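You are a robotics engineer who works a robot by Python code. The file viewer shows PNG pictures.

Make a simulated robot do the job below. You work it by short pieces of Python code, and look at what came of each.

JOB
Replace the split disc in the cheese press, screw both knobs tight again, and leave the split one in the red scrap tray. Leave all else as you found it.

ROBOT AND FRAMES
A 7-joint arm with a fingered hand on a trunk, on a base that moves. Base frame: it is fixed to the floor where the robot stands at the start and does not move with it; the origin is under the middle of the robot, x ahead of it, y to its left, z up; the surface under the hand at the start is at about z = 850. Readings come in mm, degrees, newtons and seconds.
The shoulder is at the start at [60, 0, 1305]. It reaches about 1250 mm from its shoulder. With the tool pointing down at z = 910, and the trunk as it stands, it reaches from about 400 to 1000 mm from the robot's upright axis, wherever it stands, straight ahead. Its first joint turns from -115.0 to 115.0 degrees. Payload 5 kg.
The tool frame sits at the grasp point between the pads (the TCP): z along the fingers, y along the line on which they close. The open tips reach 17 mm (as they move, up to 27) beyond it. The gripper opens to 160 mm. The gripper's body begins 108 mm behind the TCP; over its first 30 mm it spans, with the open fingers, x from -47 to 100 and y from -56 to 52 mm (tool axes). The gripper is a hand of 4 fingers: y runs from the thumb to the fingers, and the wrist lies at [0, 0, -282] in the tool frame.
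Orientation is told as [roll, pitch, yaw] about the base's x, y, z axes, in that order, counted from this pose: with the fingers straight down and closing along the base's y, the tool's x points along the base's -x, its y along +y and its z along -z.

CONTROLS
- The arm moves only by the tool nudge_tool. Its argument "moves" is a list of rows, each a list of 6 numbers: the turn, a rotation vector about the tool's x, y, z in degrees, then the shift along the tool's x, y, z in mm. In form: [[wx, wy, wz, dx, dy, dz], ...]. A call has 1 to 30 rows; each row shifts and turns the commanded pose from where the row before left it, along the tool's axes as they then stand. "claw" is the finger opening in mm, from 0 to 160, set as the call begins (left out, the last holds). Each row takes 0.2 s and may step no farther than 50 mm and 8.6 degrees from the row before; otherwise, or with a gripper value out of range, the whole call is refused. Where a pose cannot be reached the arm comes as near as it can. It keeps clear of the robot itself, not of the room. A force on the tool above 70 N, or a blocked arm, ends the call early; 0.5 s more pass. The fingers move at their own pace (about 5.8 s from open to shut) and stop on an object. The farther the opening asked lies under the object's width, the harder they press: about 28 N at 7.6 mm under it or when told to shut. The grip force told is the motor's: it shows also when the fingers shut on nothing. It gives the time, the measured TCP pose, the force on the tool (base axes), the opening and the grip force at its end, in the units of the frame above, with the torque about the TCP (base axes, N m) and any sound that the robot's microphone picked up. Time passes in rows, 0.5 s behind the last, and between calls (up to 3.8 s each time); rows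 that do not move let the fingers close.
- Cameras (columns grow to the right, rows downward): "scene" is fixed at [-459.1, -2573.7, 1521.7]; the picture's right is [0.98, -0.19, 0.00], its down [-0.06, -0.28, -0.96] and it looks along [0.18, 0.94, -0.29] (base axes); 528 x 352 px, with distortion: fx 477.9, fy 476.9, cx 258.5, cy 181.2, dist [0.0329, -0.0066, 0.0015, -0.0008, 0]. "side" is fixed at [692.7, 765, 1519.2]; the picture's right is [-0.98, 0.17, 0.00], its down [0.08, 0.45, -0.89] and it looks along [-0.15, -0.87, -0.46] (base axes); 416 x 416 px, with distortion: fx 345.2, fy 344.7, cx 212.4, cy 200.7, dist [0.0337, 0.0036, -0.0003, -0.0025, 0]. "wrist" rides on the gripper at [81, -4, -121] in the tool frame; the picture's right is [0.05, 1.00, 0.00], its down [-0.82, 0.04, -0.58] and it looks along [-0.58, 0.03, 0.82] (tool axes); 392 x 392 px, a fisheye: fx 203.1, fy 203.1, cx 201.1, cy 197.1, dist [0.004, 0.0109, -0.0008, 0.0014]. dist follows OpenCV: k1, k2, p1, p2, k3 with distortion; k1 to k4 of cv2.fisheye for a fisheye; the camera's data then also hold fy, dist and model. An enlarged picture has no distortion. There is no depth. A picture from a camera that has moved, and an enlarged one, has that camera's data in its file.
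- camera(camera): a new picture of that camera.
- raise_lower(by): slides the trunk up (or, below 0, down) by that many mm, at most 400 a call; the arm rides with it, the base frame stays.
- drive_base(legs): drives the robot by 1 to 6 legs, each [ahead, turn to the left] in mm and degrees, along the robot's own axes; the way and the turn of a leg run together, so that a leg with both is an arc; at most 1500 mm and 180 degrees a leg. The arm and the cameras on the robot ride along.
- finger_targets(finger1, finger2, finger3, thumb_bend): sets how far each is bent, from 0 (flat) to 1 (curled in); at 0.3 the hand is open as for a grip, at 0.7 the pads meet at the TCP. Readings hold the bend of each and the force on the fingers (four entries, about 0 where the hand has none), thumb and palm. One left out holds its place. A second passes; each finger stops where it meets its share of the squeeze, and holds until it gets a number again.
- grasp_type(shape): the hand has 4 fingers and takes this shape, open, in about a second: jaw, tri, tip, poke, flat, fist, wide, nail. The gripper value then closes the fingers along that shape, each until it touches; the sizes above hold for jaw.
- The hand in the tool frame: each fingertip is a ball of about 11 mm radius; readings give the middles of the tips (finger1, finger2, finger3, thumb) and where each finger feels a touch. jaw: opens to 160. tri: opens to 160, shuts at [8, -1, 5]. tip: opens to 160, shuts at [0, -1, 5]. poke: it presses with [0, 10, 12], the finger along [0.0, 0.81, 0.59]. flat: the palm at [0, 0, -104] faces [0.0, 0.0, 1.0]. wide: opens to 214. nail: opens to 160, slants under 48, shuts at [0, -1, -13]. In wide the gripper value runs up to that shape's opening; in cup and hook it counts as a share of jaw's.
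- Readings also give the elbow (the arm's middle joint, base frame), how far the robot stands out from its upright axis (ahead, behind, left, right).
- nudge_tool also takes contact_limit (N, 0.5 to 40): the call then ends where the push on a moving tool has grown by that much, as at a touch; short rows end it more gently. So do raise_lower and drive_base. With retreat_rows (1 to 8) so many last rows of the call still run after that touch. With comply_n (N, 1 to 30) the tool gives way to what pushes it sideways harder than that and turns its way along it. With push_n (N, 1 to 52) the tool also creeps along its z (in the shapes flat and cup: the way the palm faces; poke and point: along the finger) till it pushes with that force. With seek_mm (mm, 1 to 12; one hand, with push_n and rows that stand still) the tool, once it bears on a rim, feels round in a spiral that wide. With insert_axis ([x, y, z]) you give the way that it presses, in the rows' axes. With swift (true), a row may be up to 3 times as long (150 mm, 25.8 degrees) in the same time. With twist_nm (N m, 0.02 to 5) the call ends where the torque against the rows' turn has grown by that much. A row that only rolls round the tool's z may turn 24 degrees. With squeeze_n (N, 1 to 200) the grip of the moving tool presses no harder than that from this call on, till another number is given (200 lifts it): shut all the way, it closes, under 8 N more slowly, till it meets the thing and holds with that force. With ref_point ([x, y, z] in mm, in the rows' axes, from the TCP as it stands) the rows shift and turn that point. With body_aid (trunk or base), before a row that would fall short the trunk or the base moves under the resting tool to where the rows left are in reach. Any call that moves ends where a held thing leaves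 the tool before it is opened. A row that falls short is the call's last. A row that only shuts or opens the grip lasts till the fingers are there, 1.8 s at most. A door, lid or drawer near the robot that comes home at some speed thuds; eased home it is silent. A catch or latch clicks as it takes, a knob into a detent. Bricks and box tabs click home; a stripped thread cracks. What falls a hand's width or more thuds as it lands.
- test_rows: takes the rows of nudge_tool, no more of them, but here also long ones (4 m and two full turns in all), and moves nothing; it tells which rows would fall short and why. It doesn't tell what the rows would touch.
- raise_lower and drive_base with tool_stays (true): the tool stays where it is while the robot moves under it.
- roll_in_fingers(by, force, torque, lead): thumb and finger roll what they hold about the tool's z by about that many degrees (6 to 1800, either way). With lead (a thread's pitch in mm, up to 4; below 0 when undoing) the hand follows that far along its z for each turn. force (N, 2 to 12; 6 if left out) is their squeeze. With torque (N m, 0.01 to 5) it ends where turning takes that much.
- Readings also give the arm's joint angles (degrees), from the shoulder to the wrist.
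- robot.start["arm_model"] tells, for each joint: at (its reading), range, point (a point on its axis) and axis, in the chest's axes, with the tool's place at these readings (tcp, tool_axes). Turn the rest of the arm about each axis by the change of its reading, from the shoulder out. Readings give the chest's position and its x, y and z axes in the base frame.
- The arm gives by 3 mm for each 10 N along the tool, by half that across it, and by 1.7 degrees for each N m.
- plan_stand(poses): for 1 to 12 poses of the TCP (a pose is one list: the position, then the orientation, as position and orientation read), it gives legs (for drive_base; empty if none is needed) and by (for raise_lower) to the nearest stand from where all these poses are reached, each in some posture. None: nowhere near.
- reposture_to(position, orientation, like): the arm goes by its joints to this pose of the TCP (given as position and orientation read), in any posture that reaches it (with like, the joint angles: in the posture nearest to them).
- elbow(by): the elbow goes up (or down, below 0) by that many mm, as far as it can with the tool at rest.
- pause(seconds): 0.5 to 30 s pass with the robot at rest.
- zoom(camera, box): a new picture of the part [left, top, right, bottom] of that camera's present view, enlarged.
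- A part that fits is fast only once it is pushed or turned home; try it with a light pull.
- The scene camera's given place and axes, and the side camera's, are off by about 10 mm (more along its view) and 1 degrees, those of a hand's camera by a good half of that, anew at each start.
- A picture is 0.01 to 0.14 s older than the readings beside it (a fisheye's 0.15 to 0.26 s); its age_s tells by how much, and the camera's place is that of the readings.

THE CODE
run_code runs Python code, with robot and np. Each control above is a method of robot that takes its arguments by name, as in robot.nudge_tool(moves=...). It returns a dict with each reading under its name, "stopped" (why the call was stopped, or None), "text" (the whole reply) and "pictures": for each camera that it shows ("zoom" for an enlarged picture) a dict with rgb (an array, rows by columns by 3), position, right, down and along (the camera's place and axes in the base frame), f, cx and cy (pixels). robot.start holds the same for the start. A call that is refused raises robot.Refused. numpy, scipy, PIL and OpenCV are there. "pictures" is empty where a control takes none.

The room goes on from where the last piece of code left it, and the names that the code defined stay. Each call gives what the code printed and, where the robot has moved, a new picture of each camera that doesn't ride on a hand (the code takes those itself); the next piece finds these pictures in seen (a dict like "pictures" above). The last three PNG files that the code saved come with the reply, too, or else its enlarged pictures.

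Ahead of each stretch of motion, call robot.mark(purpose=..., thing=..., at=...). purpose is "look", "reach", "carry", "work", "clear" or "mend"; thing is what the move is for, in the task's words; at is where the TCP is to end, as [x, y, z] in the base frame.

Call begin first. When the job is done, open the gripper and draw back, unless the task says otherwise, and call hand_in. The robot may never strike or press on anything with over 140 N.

Request:
begin()

```text
The code runs in /workdir/runs/start0.
time: 0.0
position: [659.5, -325.8, 1229.7]
orientation: [0.0, 0.0, 0.0]
contact_force: [-0.3, -0.1, 0.2]
wrist_torque: [0.02, 0.0, -0.01]
finger_gap: 159.9
grip_force: 0.0
shape: jaw
bend: [0.3, 0.3, 0.3, 0.3]
finger forces: [0.0, 0.0, 0.0, 0.0, 0.0, 0.0]
fingertips: [[30.5, 89.6, 6.8], [0.3, 90.0, 6.9], [-30.2, 89.9, 7.2], [0.0, -91.8, 3.1]]
joint angles: [30.1, 28.1, 2.3, 94.9, -1.2, 57.1, -117.4]
elbow: [298.2, -136.1, 1726.0]
trunk travel left (down, up): [-660.0, 330.0]
robot x, y, heading: [-0.8, 2.0, -0.3]
stands out: [727.0, 310.0, 350.0, 433.0]
chest position: [0.1, 0.7, 1305.5]
chest axes: [[1.0, 0.0, -0.0001], [0.0, 1.0, 0.0001], [0.0001, -0.0001, 1.0]]
at 0 s; pictures: scene, side
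```

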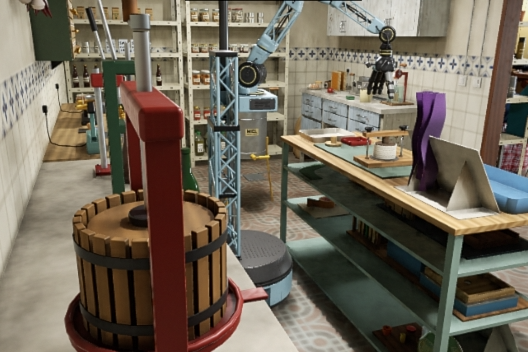

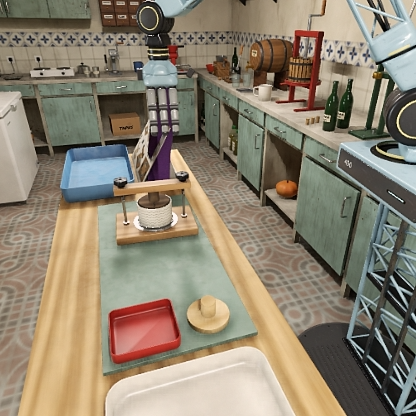

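```python
from PIL import Image
print(robot.start.keys())
print(robot.start['arm_model'])
def save(p,name,scale=1):
    im=Image.fromarray(p['rgb'].astype(np.uint8))
    if scale!=1: im=im.resize((int(im.width*scale),int(im.height*scale)),Image.LANCZOS)
    im.save(name)
z1=robot.zoom(camera='side',box=[105,160,205,260])['pictures']['zoom']
z2=robot.zoom(camera='scene',box=[345,110,425,190])['pictures']['zoom']
w=robot.camera(camera='wrist')['pictures']['wrist']
print({k:v for k,v in z1.items() if k!='rgb'},z1['rgb'].shape)
print({k:v for k,v in w.items() if k!='rgb'},w['rgb'].shape)
save(z1,'a.png',2);save(z2,'b.png',2);save(w,'c.png',2)
```

```text
dict_keys(['stopped', 'text', 'time', 'position', 'orientation', 'contact_force', 'wrist_torque', 'finger_gap', 'grip_force', 'shape', 'bend', 'finger forces', 'fingertips', 'joint angles', 'elbow', 'trunk travel left (down, up)', 'robot x, y, heading', 'stands out', 'chest position', 'chest axes', 'pictures', 'arm_model'])
{'at': [30.1, 28.09, 2.28, 94.86, -1.23, 57.06, -117.43], 'range': [[-112.0, 112.0], [-18.0, 155.0], [-147.0, 147.0], [2.0, 147.0], [-164.0, 164.0], [-115.0, 115.0], [-172.0, 172.0]], 'point': [[59.9, 0.1, -99.9], [59.9, 0.1, 0.1], [120.9, -35.3, 132.2], [297.0, -135.4, 420.2], [427.3, -204.0, 376.3], [660.9, -325.0, 206.0], [660.9, -325.0, 136.0]], 'axis': [[0.0001, -0.0001, -1.0], [0.5015, 0.8651, 0.0], [0.4073, -0.2361, 0.8823], [0.4708, 0.8821, 0.0187], [0.7453, -0.3862, -0.5435], [0.4605, 0.8876, 0.0007], [0.0007, 0.0005, -1.0]], 'slides': [False, False, False, False, False, False, False], 'tcp': [661.0, -324.9, -75.7], 'tool_axes': [[-1.0, -0.0001, -0.0007], [-0.0001, 1.0, 0.0005], [0.0007, 0.0005, -1.0]]}
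{'position': array([ 692.7,  765. , 1519.2]), 'right': array([-0.9848,  0.1738,  0.    ]), 'down': array([ 0.08  ,  0.4531, -0.8879]), 'along': array([-0.1543, -0.8743, -0.4601]), 'f': 1435.3, 'cx': 445.3, 'cy': 169.1, 'age_s': 0.063} (416, 416, 3)
{'position': array([ 581.2, -328.8, 1350.6]), 'right': array([-5.380e-02,  9.986e-01,  3.000e-04]), 'down': array([0.8143, 0.0436, 0.5788]), 'along': array([ 0.578 ,  0.0314, -0.8154]), 'f': 203.1, 'cx': 201.1, 'cy': 197.1, 'fy': 203.1, 'dist': array([ 0.004 ,  0.0109, -0.0008,  0.0014]), 'model': 'fisheye', 'age_s': 0.221} (392, 392, 3)
at 0 s; pictures: a.png, b.png, c.png
```

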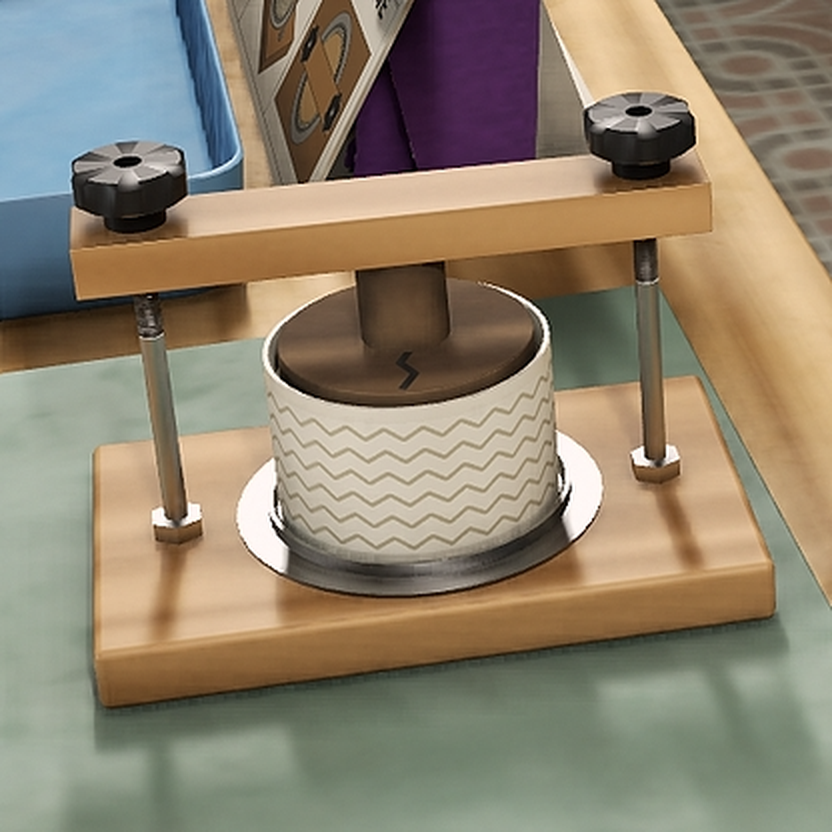

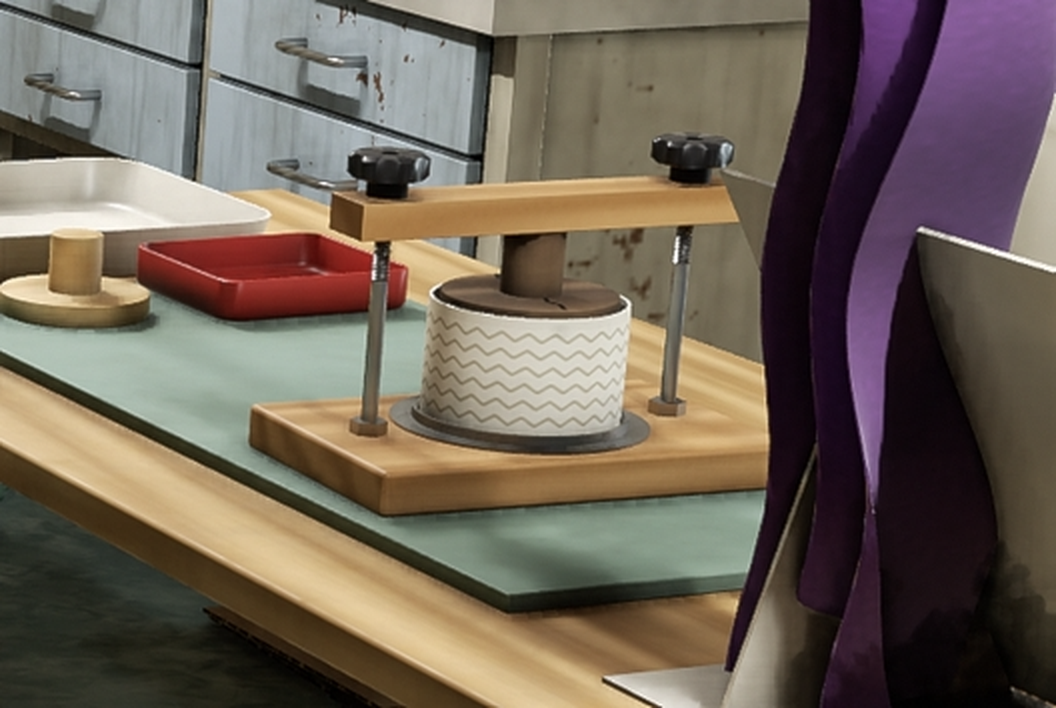

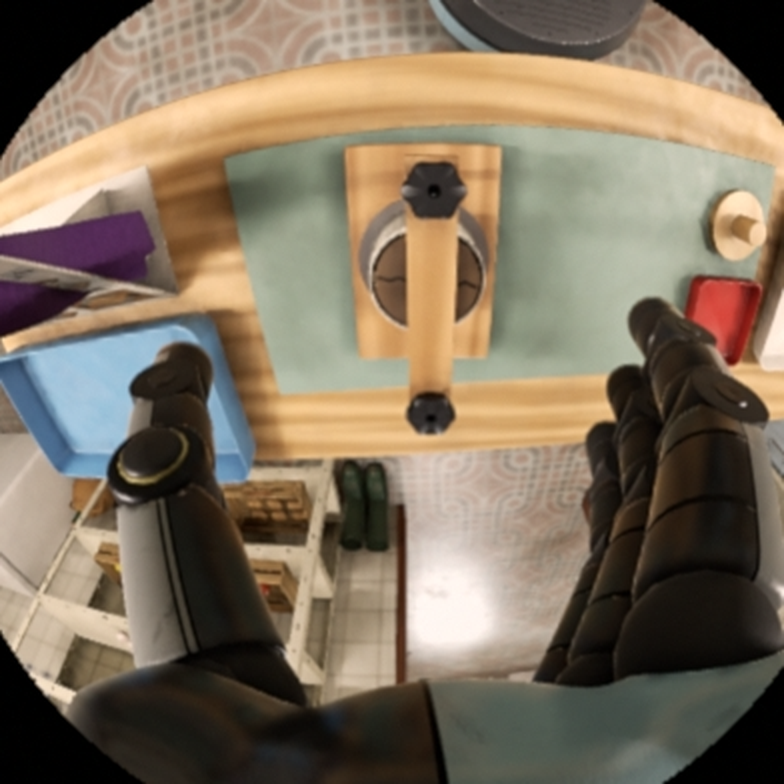

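```python
z3=robot.zoom(camera='side',box=[115,115,185,185])['pictures']['zoom']
z4=robot.zoom(camera='side',box=[100,250,240,390])['pictures']['zoom']
z5=robot.zoom(camera='wrist',box=[135,62,295,222])['pictures']['zoom']
print({k:v for k,v in z5.items() if k!='rgb'},z5['rgb'].shape)
save(z3,'a.png',2);save(z4,'b.png',2);save(z5,'c.png',2)
```

```text
{'position': array([ 581.2, -328.8, 1350.6]), 'right': array([-5.380e-02,  9.986e-01,  3.000e-04]), 'down': array([0.8143, 0.0436, 0.5788]), 'along': array([ 0.578 ,  0.0314, -0.8154]), 'f': 395.6, 'cx': 157.5, 'cy': 338.3, 'age_s': 0.221} (392, 392, 3)
at 0 s; pictures: a.png, b.png, c.png
```

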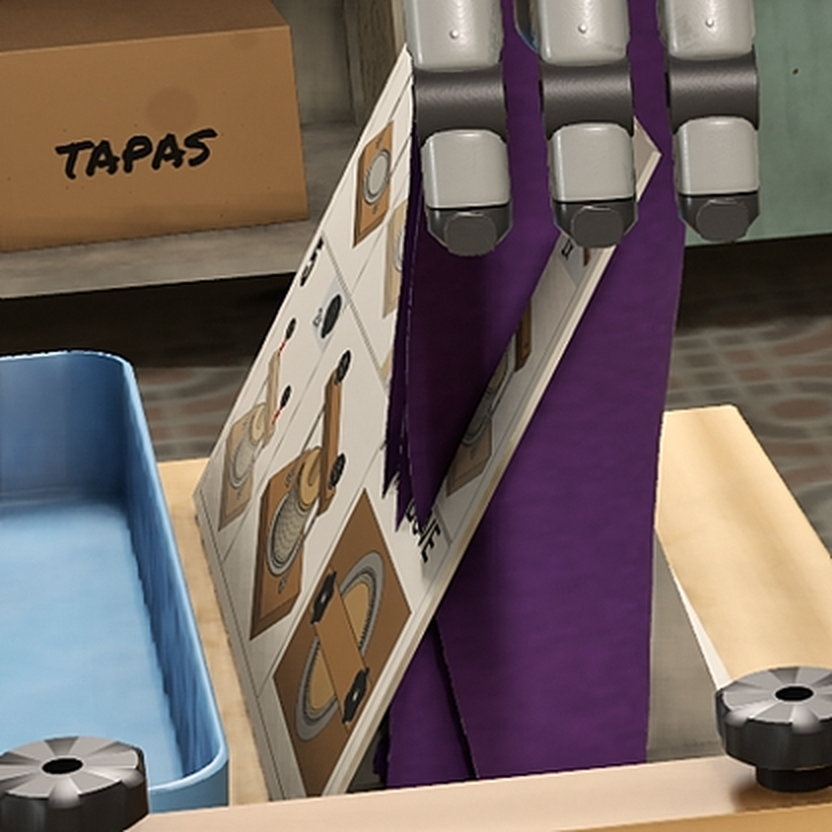

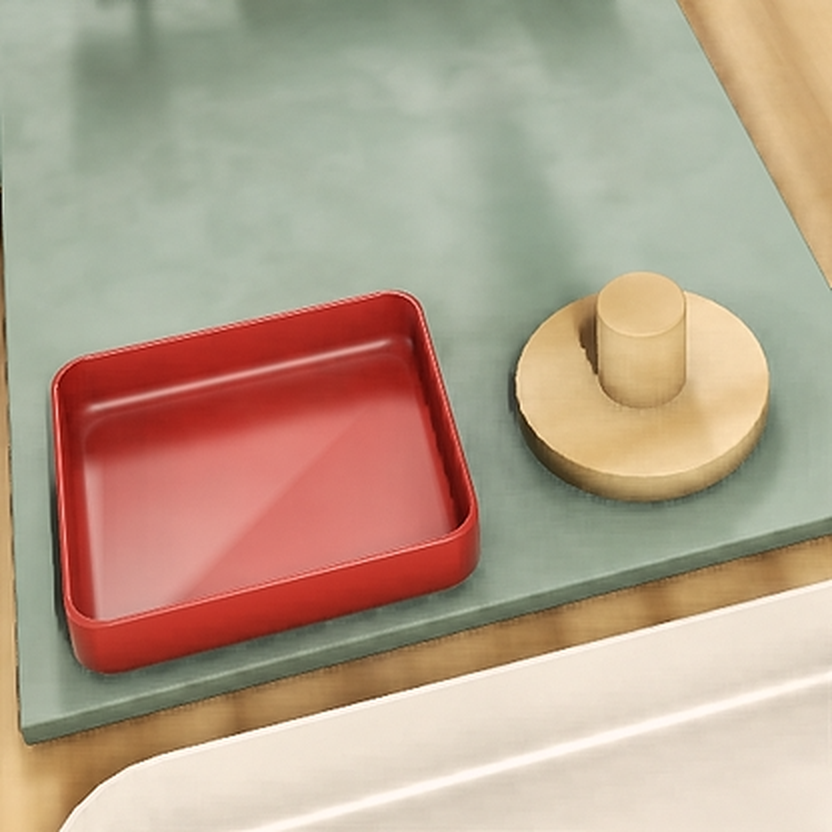

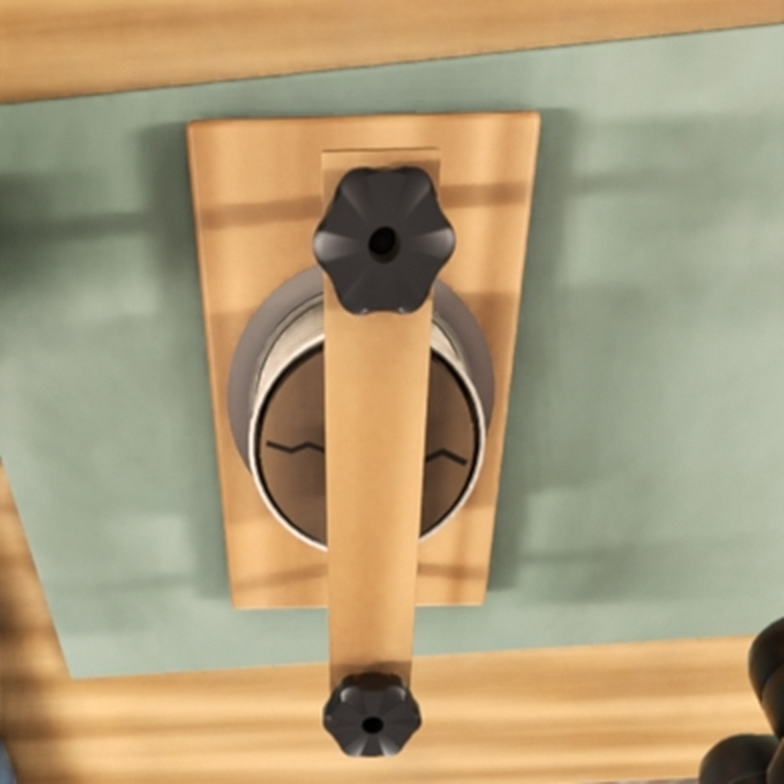

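```python
import cv2
def Z(cam,box): return robot.zoom(camera=cam,box=box)['pictures']['zoom']
zs=[Z('side',[120,115,190,185]) for i in range(4)]
avg=np.mean([z['rgb'].astype(float) for z in zs],0).astype(np.uint8)
# corners from the earlier picture (box 115,115,185,185 at 832px)
def cv(p): return [(p[0]/832*70+115-120)/70*416,(p[1]/832*70)/70*416]
src=np.float32([cv([410,42]),cv([660,150]),cv([290,860]),cv([193,497])])
dst=np.float32([[0,0],[1000,0],[1000,800],[0,800]])
H=cv2.getPerspectiveTransform(src,dst)
Image.fromarray(cv2.warpPerspective(avg,H,(1000,800),flags=cv2.INTER_CUBIC)).save('a.png')
zk1=Z('side',[105,170,145,210]);zk2=Z('side',[165,165,205,205])
save(zk1,'b.png',2);save(zk2,'c.png',2)
```

```text
at 0 s; pictures: a.png, b.png, c.png
```

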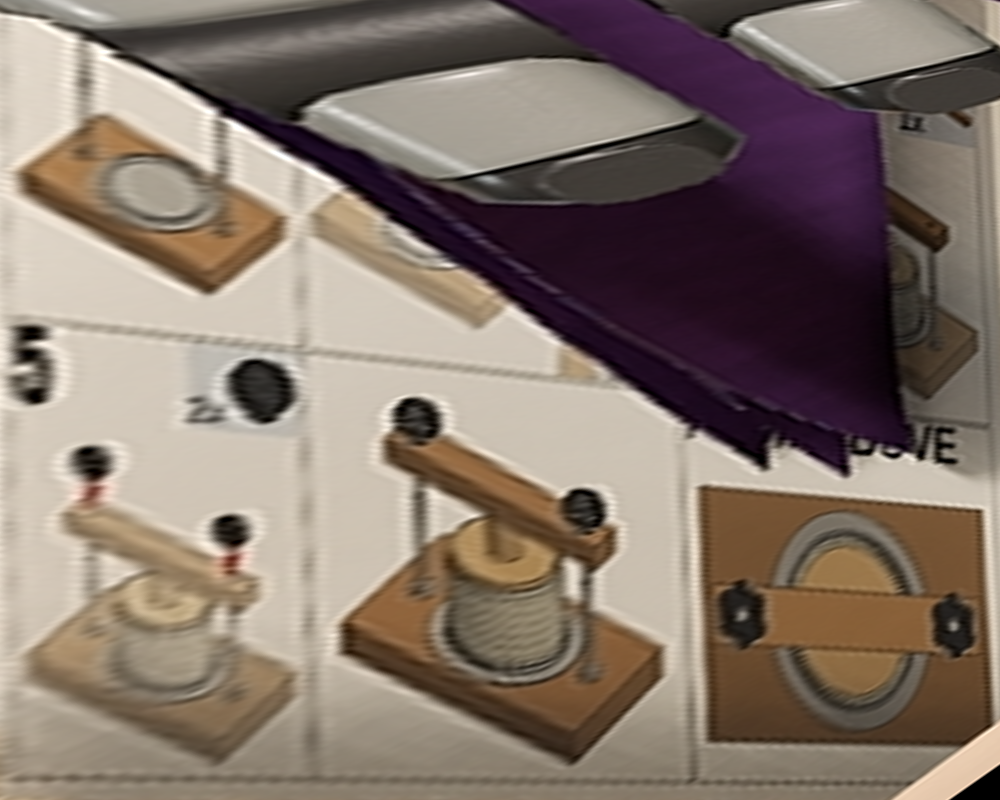

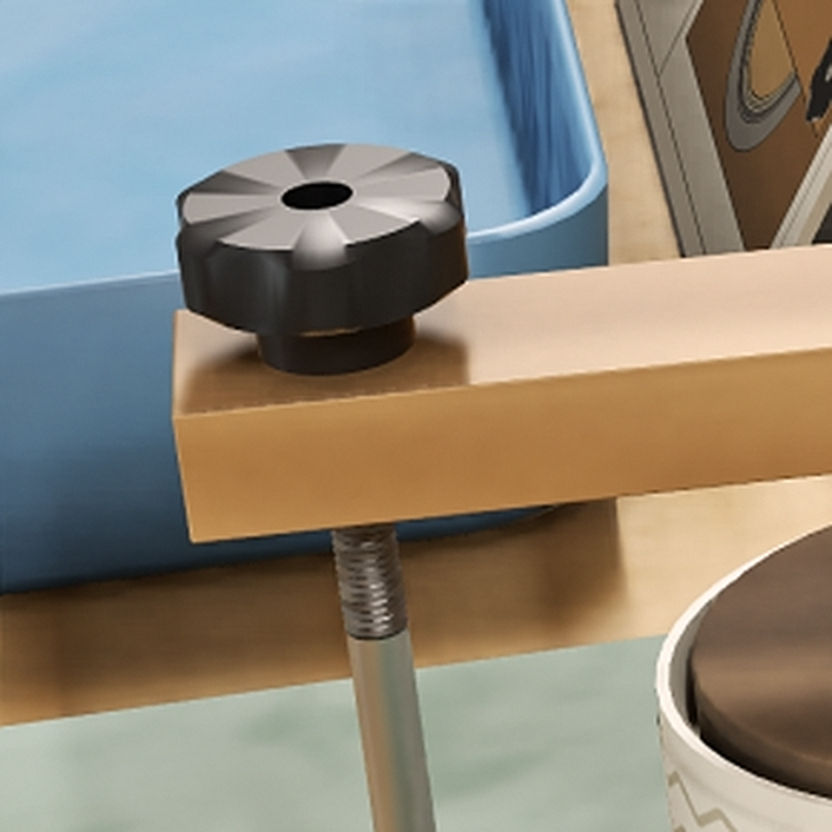

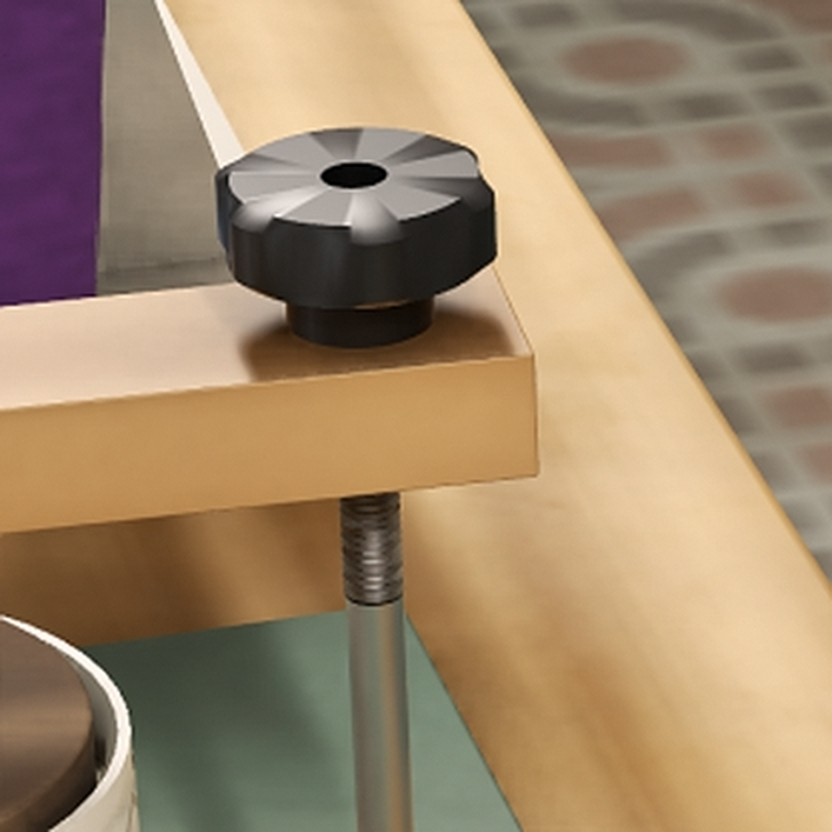

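```python
from scipy.spatial.transform import Rotation as Rot
from scipy.optimize import least_squares
np.set_printoptions(precision=2,suppress=True,linewidth=160)
def ray(p,uv,s=2):
    u=(uv[0]+.5)/s-.5; v=(uv[1]+.5)/s-.5
    d=p['right']*(u-p['cx'])/p['f']+p['down']*(v-p['cy'])/p.get('fy',p['f'])+p['along']
    return np.array(p['position'],float),d/np.linalg.norm(d)
def tri(rs):
    A=np.zeros((3,3));b=np.zeros(3)
    for o,d in rs:
        M=np.eye(3)-np.outer(d,d);A+=M;b+=M@o
    X=np.linalg.solve(A,b)
    return X,np.array([np.linalg.norm(np.cross(X-o,d)) for o,d in rs])
def onz(p,uv,z,s=2):
    o,d=ray(p,uv,s);return o+d*(z-o[2])/d[2]
F={'kA':[(z1,(639,111)),(z2,(389,150)),(z5,(383,242))],
'kB':[(z1,(128,162)),(z2,(692,136)),(z5,(372,724))],
'bar-+':[(z1,(711,181)),(z2,(331,192)),(z5,(440,149))],
'bar--':[(z2,(364,204)),(z5,(321,151))],
'bar-+b':[(z1,(712,231)),(z2,(331,229))],
'base-+':[(z1,(775,568)),(z2,(251,404)),(z5,(540,113))],
'base--':[(z1,(697,377)),(z2,(385,473)),(z5,(188,122))],
'base+-':[(z1,(95,447)),(z5,(233,608))],
'base++':[(z1,(97,662)),(z5,(484,604))],
'newtop':[(z4,(641,302)),(z2,(76,233))],
}
for k,v in F.items():
    print(k,*tri([ray(p,uv) for p,uv in v]))
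print(z2['f'],z2['cx'],z2['cy'],z2['rgb'].shape)
za=Z('scene',[345,105,410,155]);zb=Z('scene',[350,20,450,120]);zc=Z('side',[120,50,210,140])
save(za,'a.png',2);save(zb,'b.png',2);save(zc,'c.png',2)
```

```text
kA [ 595.32 -293.75 1074.53] [12.58 31.69 20.65]
kB [ 789.09 -277.77 1076.19] [16.4  26.69 16.92]
bar-+ [ 569.62 -276.72 1047.23] [12.1  32.92 21.63]
bar-- [ 566.21 -315.98 1049.34] [26.24 26.24]
bar-+b [ 567.35 -247.79 1029.25] [19.8 19.8]
base-+ [ 555.28 -213.06  902.63] [12.27 34.33 22.76]
base-- [ 569.05 -376.25  905.31] [11.28 31.48 20.77]
base+- [ 845.85 -368.29  901.85] [0.8 0.8]
base++ [ 835.47 -203.57  897.55] [1.7 1.7]
newtop [571.1  173.36 939.04] [27.77 27.77]
2113.2 -294.2 315.2 (354, 528, 3)
at 0 s; pictures: a.png, b.png, c.png
```

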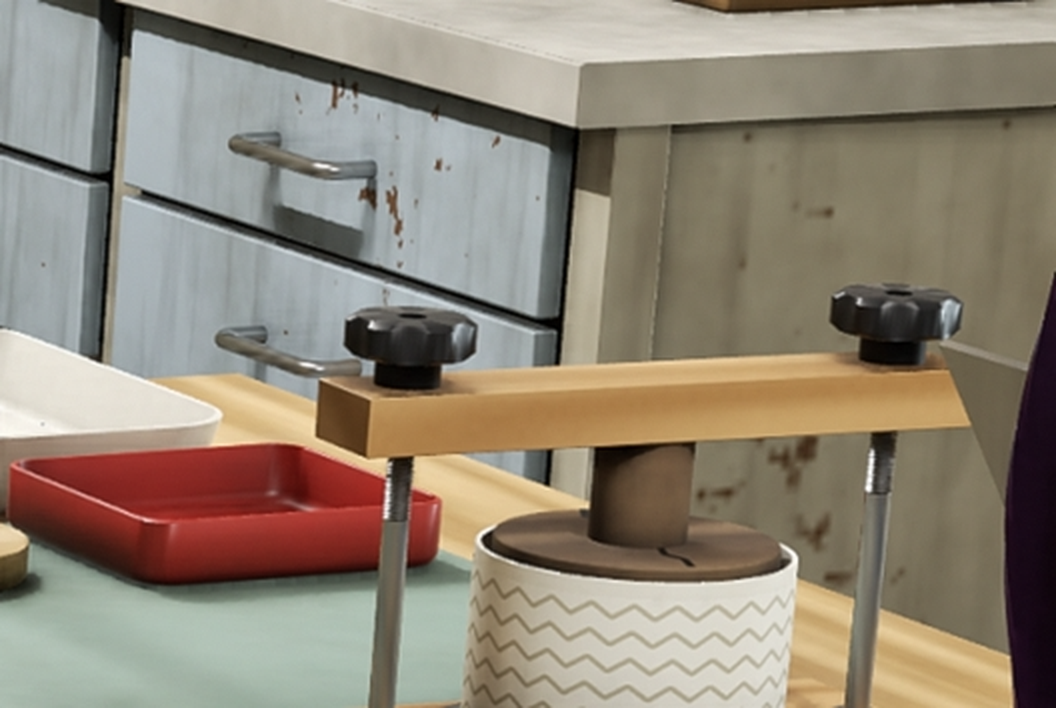

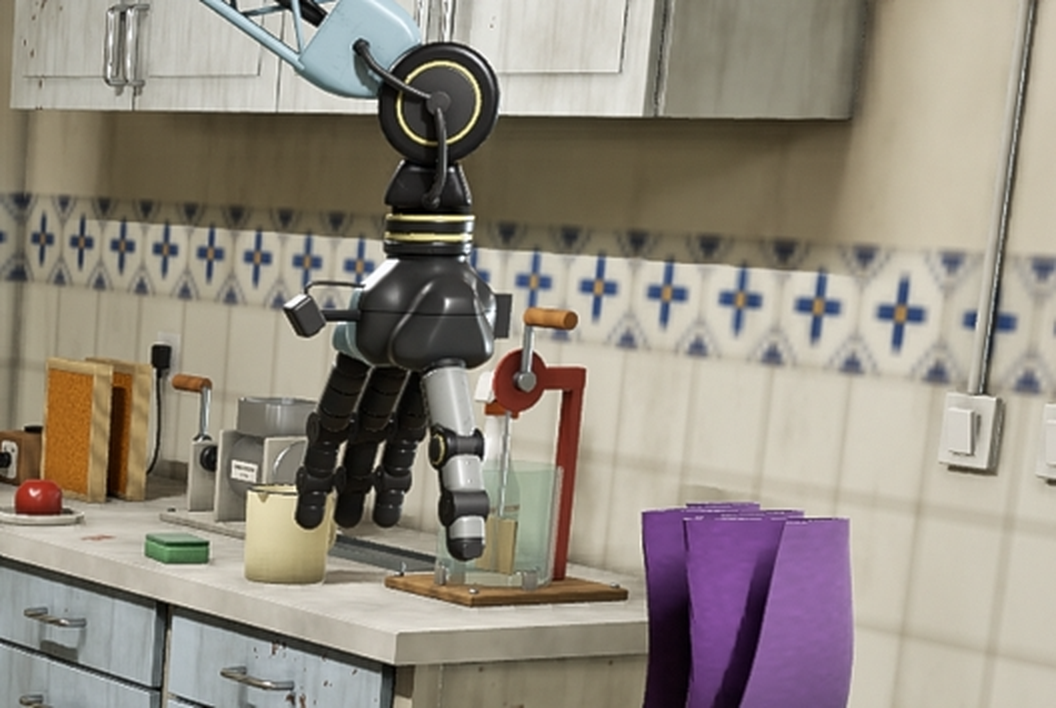

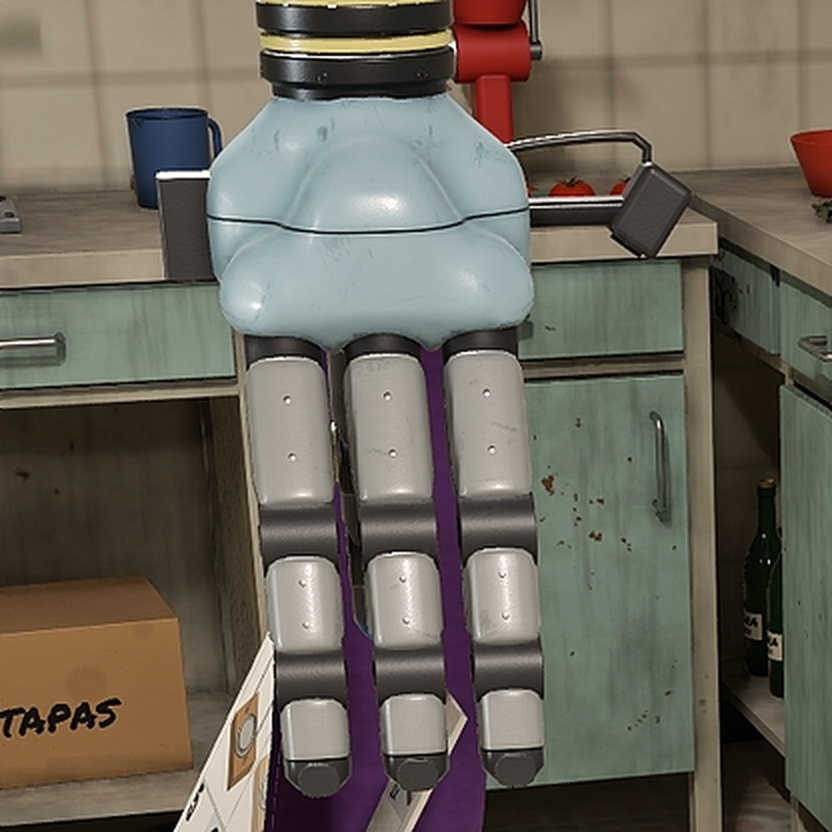

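```python
wA=Z('wrist',[185,65,250,130]);wB=Z('wrist',[183,165,248,230])
wT=Z('wrist',[55,150,125,220]);wF=Z('wrist',[275,140,365,230])
wN=Z('wrist',[320,80,392,190])
def cat(ps,name,s=2):
    ims=[cv2.resize(p['rgb'].astype(np.uint8),None,fx=s,fy=s,interpolation=cv2.INTER_CUBIC) for p in ps]
    h=max(i.shape[0] for i in ims)
    ims=[np.pad(i,((0,h-i.shape[0]),(0,0),(0,0))) for i in ims]
    print(name,[i.shape[1] for i in ims])
    Image.fromarray(np.hstack(ims)).save(name)
cat([wA,wB],'a.png');cat([wT,wF],'b.png');cat([wN],'c.png')
for p in (wA,wB,wT,wF,wN): print({k:v for k,v in p.items() if k!='rgb'},p['rgb'].shape)
```

```text
a.png [784, 784]
b.png [784, 784]
c.png [784]
{'position': array([ 581.2, -328.8, 1350.6]), 'right': array([-0.05,  1.  ,  0.  ]), 'down': array([0.81, 0.04, 0.58]), 'along': array([ 0.58,  0.03, -0.82]), 'f': 908.6, 'cx': 107.5, 'cy': 703.5, 'age_s': 0.221} (392, 392, 3)
{'position': array([ 581.2, -328.8, 1350.6]), 'right': array([-0.05,  1.  ,  0.  ]), 'down': array([0.81, 0.04, 0.58]), 'along': array([ 0.58,  0.03, -0.82]), 'f': 1192.9, 'cx': 108.1, 'cy': 193.1, 'age_s': 0.221} (392, 392, 3)
{'position': array([ 581.2, -328.8, 1350.6]), 'right': array([-0.05,  1.  ,  0.  ]), 'down': array([0.81, 0.04, 0.58]), 'along': array([ 0.58,  0.03, -0.82]), 'f': 790.7, 'cx': 703.0, 'cy': 254.9, 'age_s': 0.221} (392, 392, 3)
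{'position': array([ 581.2, -328.8, 1350.6]), 'right': array([-0.05,  1.  ,  0.  ]), 'down': array([0.81, 0.04, 0.58]), 'along': array([ 0.58,  0.03, -0.82]), 'f': 569.7, 'cx': -217.3, 'cy': 242.1, 'age_s': 0.221} (392, 392, 3)
{'position': array([ 581.2, -328.8, 1350.6]), 'right': array([-0.05,  1.  ,  0.  ]), 'down': array([0.81, 0.04, 0.58]), 'along': array([ 0.58,  0.03, -0.82]), 'f': 417.7, 'cx': -275.4, 'cy': 408.4, 'age_s': 0.221} (392, 392, 3)
at 0 s; pictures: a.png, b.png, c.png
```

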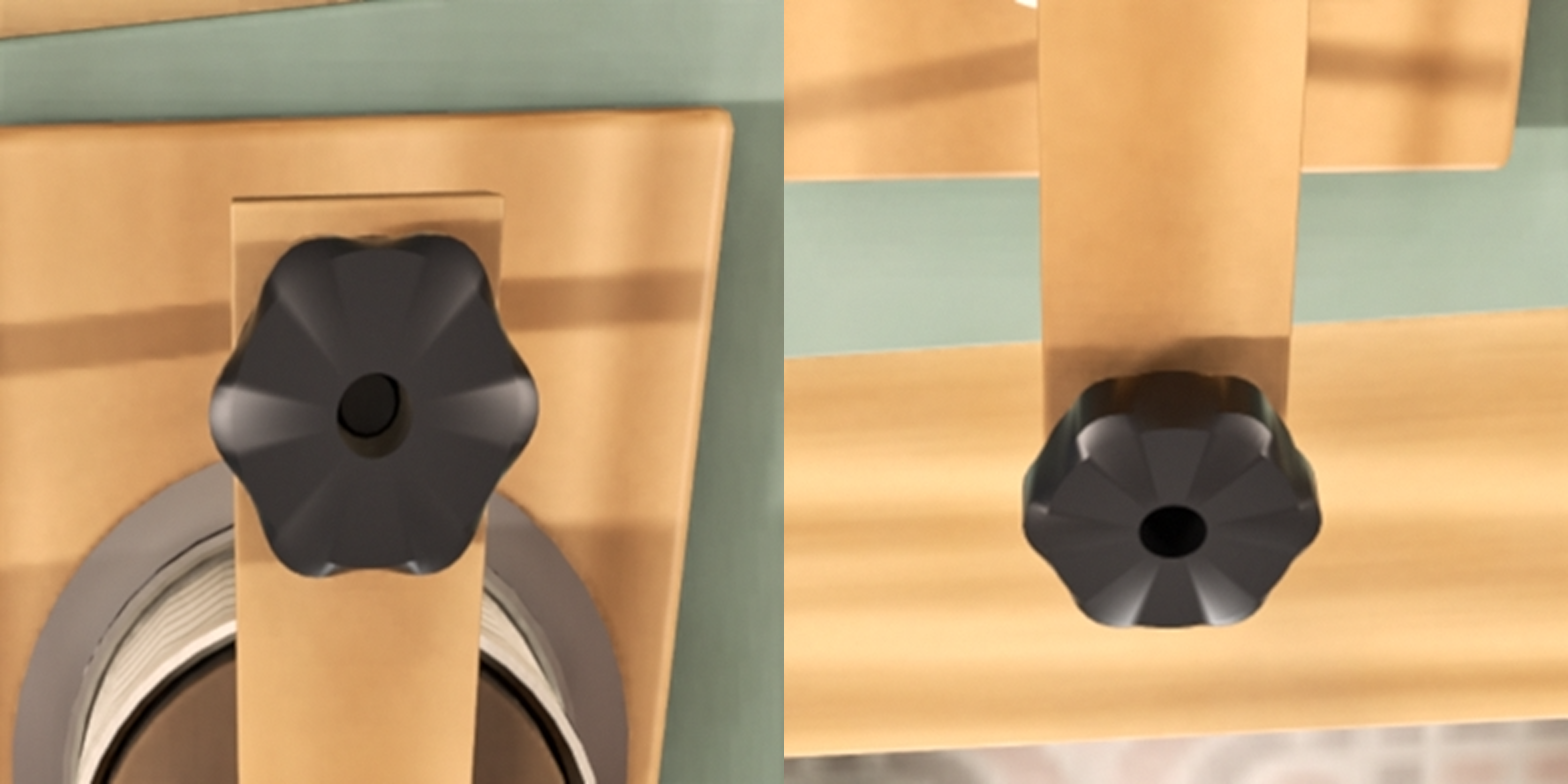

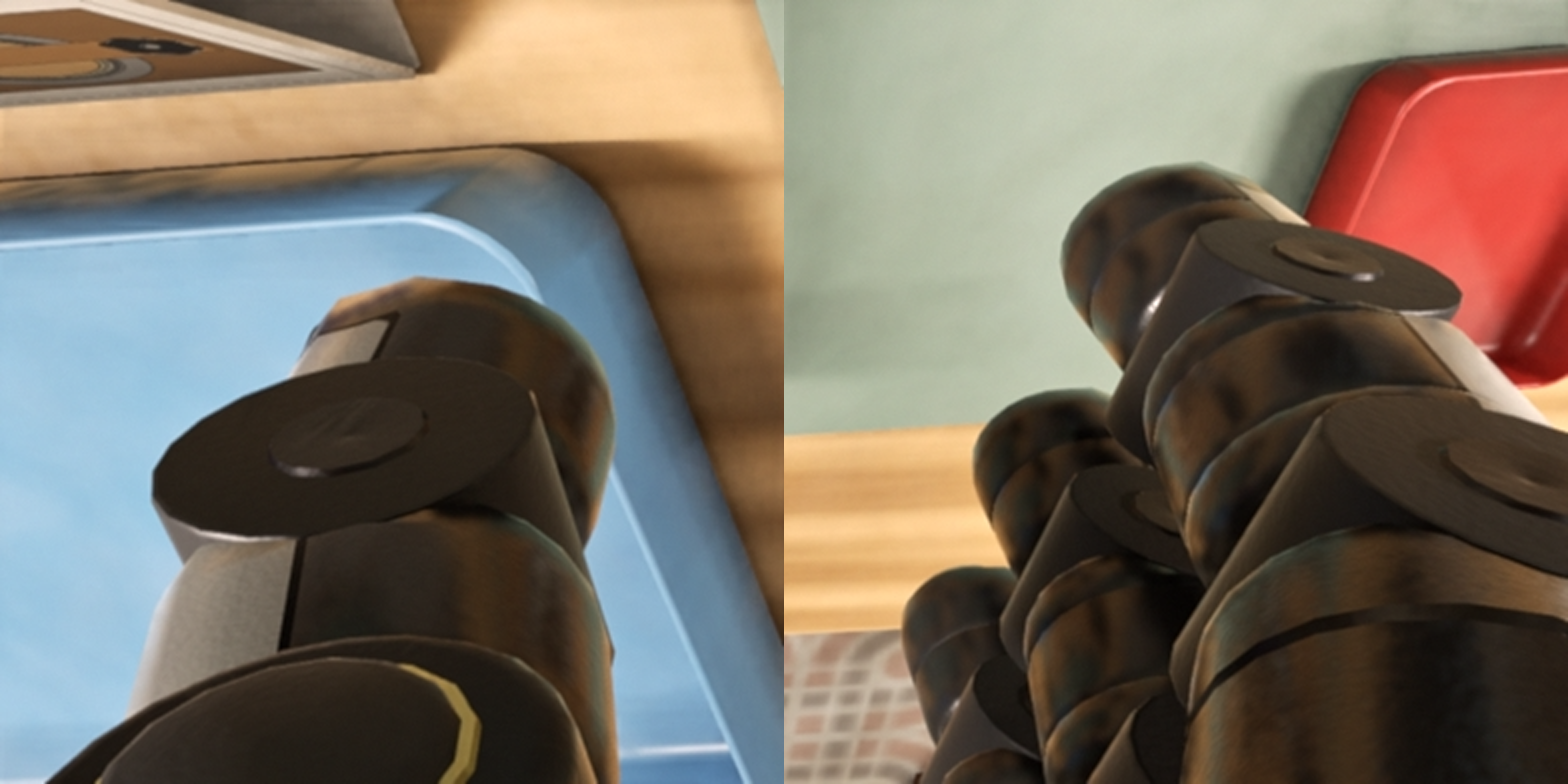

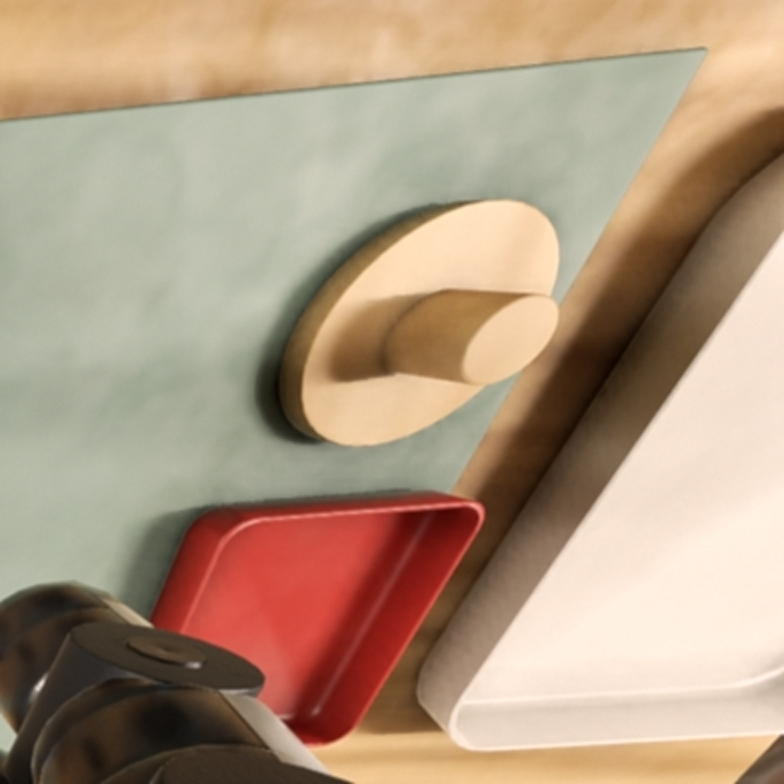

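```python
def camR(p):
    R=np.array([p['right'],p['down'],p['along']],float).T
    U,_,V=np.linalg.svd(R);return U@V
def cname(p):
    pos=np.array(p['position'])
    if np.linalg.norm(pos-[692.7,765,1519.2])<1: return 'side'
    if np.linalg.norm(pos-[-459.1,-2573.7,1521.7])<1: return 'scene'
    return 'wrist'
CAL={'side':np.zeros(6),'scene':np.zeros(6),'wrist':np.zeros(6)}
def cpose(p,cal=None):
    c=(cal or CAL)[cname(p)];R=camR(p)
    return np.array(p['position'],float)+R@c[:3],R@Rot.from_rotvec(np.radians(c[3:])).as_matrix()
def proj(p,X,s=2,cal=None):
    o,R=cpose(p,cal);q=(np.array(X,float)-o)@R
    uv=np.stack([q[...,0]/q[...,2]*p['f']+p['cx'],q[...,1]/q[...,2]*p['f']+p['cy']],-1)
    return (uv+.5)*s-.5
def ray(p,uv,s=2):
    o,R=cpose(p)
    u=(uv[0]+.5)/s-.5; v=(uv[1]+.5)/s-.5
    d=R@np.array([(u-p['cx'])/p['f'],(v-p['cy'])/p['f'],1])
    return o,d/np.linalg.norm(d)
OBS={'kA':[(zk2,(354,175),3),(za,(411,313),2),(wA,(374,416),2)],
'kB':[(zk1,(317,195),3),(za,(898,290),2),(wB,(388,532),2)],
'bar-+':[(zk2,(533,353),3),(za,(318,379),2),(wA,(503,197),2)],
'bar--':[(za,(371,398),2),(wA,(232,203),2)],
'bar++':[(zk1,(174,417),3)],'bar+-':[(zk1,(176,311),3)],
'bar-+b':[(zk2,(538,474),3),(za,(317,435),2)],
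'base-+':[(z1,(775,568),6),(z2,(251,404),3),(z5,(540,113),3)],
'base--':[(z1,(697,377),4),(z2,(385,473),3),(z5,(188,122),3)],
'base+-':[(z1,(95,447),4),(z5,(233,608),3)],
'base++':[(z1,(97,662),6),(z5,(484,604),3)],
'newtop':[(z4,(641,302),2),(z2,(76,233),2),(wN,(511,339),2)],
'mat--':[(z2,(510,597),2)],
'mat+-':[(z5,(71,678),2)],
'mat-+':[(wN,(707,49),2)],
'mat++':[(z4,(23,730),2)],
'f1':[(zc,(512,755),5),(zb,(310,515),2),(wF,(391,259),12)],
'f2':[(zc,(415,759),5),(zb,(348,514),2),(wF,(288,471),12)],
'f3':[(zc,(317,765),5),(zb,(386,513),2),(wF,(204,642),12)],
'th':[(zb,(465,545),2),(wT,(477,397),14)]}
KNOWN={'f1':(629.0,-236.2,1222.9),'f2':(659.2,-235.8,1222.8),'f3':(689.7,-235.9,1222.5),'th':(659.5,-417.6,1226.6)}
SAMEZ=[['kA','kB'],['bar-+','bar--','bar++','bar+-'],['base-+','base--','base+-','base++'],['mat--','mat+-','mat-+','mat++']]
SAMEXY=[('bar-+','bar-+b')]
ZPRI={'mat--':(858,5)}
P={}
def bundle(verbose=True):
    names=list(OBS)
    x0=[np.concatenate([CAL[c] for c in ('side','scene','wrist')])]
    for n in names:
        if n in P: x0.append(P[n])
        elif len(OBS[n])>1: x0.append(tri([ray(p,uv) for p,uv,_ in OBS[n]])[0])
        else: x0.append(onz(OBS[n][0][0],OBS[n][0][1],950))
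    x0=np.concatenate(x0)
    def un(x): return {'side':x[:6],'scene':x[6:12],'wrist':x[12:18]},{n:x[18+3*i:21+3*i] for i,n in enumerate(names)}
    def f(x):
        cal,Q=un(x);r=[cal['side']/[8,8,14,.8,.8,.8],cal['scene']/[8,8,14,.8,.8,.8],cal['wrist']/[4,4,6,.45,.45,.45]]
        for n in names:
            for p,uv,sg in OBS[n]: r.append((proj(p,Q[n],2,cal)-uv)/sg)
            if n in KNOWN: r.append((Q[n]-KNOWN[n])/0.7)
            if n in ZPRI: r.append([(Q[n][2]-ZPRI[n][0])/ZPRI[n][1]])
        for g in SAMEZ:
            r.append([(Q[a][2]-Q[g[0]][2])/.3 for a in g[1:]])
        for a,b in SAMEXY: r.append((Q[a][:2]-Q[b][:2])/.3)
        return np.concatenate(r)
    s=least_squares(f,x0);cal,Q=un(s.x);CAL.update(cal);P.update(Q)
    sd=np.sqrt(np.diag(np.linalg.pinv(s.jac.T@s.jac)))
    print('cost',s.cost,CAL,'sd wrist',sd[12:18])
    if verbose:
        for i,n in enumerate(names): print(n,Q[n],'sd',sd[18+3*i:21+3*i],[tuple(np.round(proj(p,Q[n])-uv,1).tolist()) for p,uv,_ in OBS[n]])
bundle()
```

```text
cost 11.28421492444177 {'side': array([ 3.57,  1.64, 11.2 , -0.24, -0.43,  0.09]), 'scene': array([ 3.18, -0.11,  4.89, -0.54,  1.17, -0.25]), 'wrist': array([-5.83, -3.52, -1.58,  0.09, -0.55, -0.1 ])} sd wrist [1.15 1.07 1.04 0.22 0.24 0.23]
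kA [ 610.75 -313.09 1057.79] sd [0.83 1.08 1.09] [(-0.2, -0.7), (1.3, 1.0), (0.4, -0.4)]
kB [ 810.74 -298.86 1057.77] sd [1.22 1.16 1.1 ] [(0.4, -0.4), (-0.6, 0.8), (-0.0, 0.5)]
bar-+ [ 584.66 -295.34 1031.74] sd [0.91 1.18 1.2 ] [(-0.3, 1.5), (1.8, -1.8), (-0.3, -0.6)]
bar-- [ 587.41 -334.62 1031.76] sd [0.93 1.19 1.21] [(0.6, 0.4), (0.1, -0.2)]
bar++ [ 834.15 -277.37 1031.74] sd [1.52 2.49 1.23] [(0.0, -0.0)]
bar+- [ 836.99 -316.98 1031.74] sd [1.56 2.64 1.23] [(0.0, 0.0)]
bar-+b [ 584.69 -295.38 1010.33] sd [0.93 1.22 1.31] [(-1.0, 0.3), (-1.5, -0.4)]
base-+ [ 570.95 -232.18  887.73] sd [1.54 2.17 1.98] [(-1.6, -2.2), (-0.2, 0.7), (0.5, -0.1)]
base-- [ 583.12 -399.37  887.76] sd [1.54 2.17 1.98] [(1.9, -0.6), (0.3, 2.1), (0.6, 0.8)]
base+- [ 851.07 -381.    887.73] sd [2.23 2.56 2.  ] [(0.6, 0.3), (-0.1, 0.6)]
base++ [ 838.46 -212.01  887.7 ] sd [2.29 2.54 1.99] [(-0.3, -4.3), (1.0, 0.2)]
newtop [595.67 138.83 916.11] sd [1.77 3.21 2.23] [(0.8, 0.2), (0.1, -0.9), (-0.4, 0.4)]
mat-- [ 592.1  -545.48  858.  ] sd [ 8.82 16.94  5.  ] [(0.0, -0.0)]
mat+- [ 936.81 -508.35  858.  ] sd [4.72 3.26 5.01] [(0.0, -0.0)]
mat-+ [488.38 201.42 858.  ] sd [2.44 7.06 5.01] [(-0.0, 0.0)]
mat++ [834.47 248.09 858.  ] sd [2.69 5.93 5.01] [(-0.0, -0.0)]
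f1 [ 629.04 -236.03 1223.01] sd [0.6  0.65 0.61] [(-0.1, -1.1), (-0.6, 0.3), (-6.6, -1.3)]
f2 [ 659.31 -235.68 1223.04] sd [0.6  0.65 0.61] [(0.4, 0.3), (-0.5, 0.6), (-5.7, -3.1)]
f3 [ 689.79 -235.72 1222.87] sd [0.61 0.65 0.61] [(0.3, -0.1), (-0.0, 1.2), (-6.6, -7.0)]
th [ 659.36 -417.87 1225.95] sd [0.63 0.66 0.63] [(-1.8, -2.4), (1.5, 18.1)]
at 0 s; pictures: none, as the robot has not moved
```

```python
def circ(c,r,z,n=72):
    t=np.linspace(0,2*np.pi,n);return np.c_[c[0]+r*np.cos(t),c[1]+r*np.sin(t),np.full(n,z)]
def over(p,curves,s=2,col=(0,255,0)):
    im=cv2.resize(p['rgb'].astype(np.uint8),None,fx=s,fy=s,interpolation=cv2.INTER_CUBIC).copy()
    for c in curves:
        uv=proj(p,np.atleast_2d(c),s)
        if len(uv)==1: cv2.drawMarker(im,tuple(int(round(a)) for a in uv[0]),(255,0,0),cv2.MARKER_CROSS,12,1)
        else: cv2.polylines(im,[np.round(uv*16).astype(np.int32)],False,col,1,cv2.LINE_AA,4)
    return im
def savei(ims,name):
    h=max(i.shape[0] for i in ims)
    Image.fromarray(np.hstack([np.pad(i,((0,h-i.shape[0]),(0,0),(0,0))) for i in ims])).save(name)
A=P['kA'][:2].copy();B=P['kB'][:2].copy();C=(A+B)/2;N=P['newtop'][:2].copy()
cs=[]
for k in (A,B): cs+=[circ(k,23,1054),circ(k,23,1042),circ(k,12.5,1031.8),circ(k,5,1057.8)]
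cs2=[circ(C,50,966),circ(C,18,966),circ(C,56,961),circ(N,18,916),circ(N,18,872),circ(N,50,872),circ(N,50,856)]
zm=Z('side',[125,180,185,240])
savei([over(zk2,cs),over(wA,cs)],'a.png');savei([over(zm,cs2),over(z4,cs2)],'b.png');savei([over(z2,cs+cs2)],'c.png')
for uv in [(52,362),(410,285),(482,532),(68,632)]: print(onz(z4,uv,886))
```

```text
[834.04  99.54 886.  ]
[687.06  80.41 886.  ]
[668.27 214.84 886.  ]
[816.52 232.88 886.  ]
at 0 s; pictures: a.png, b.png, c.png
```

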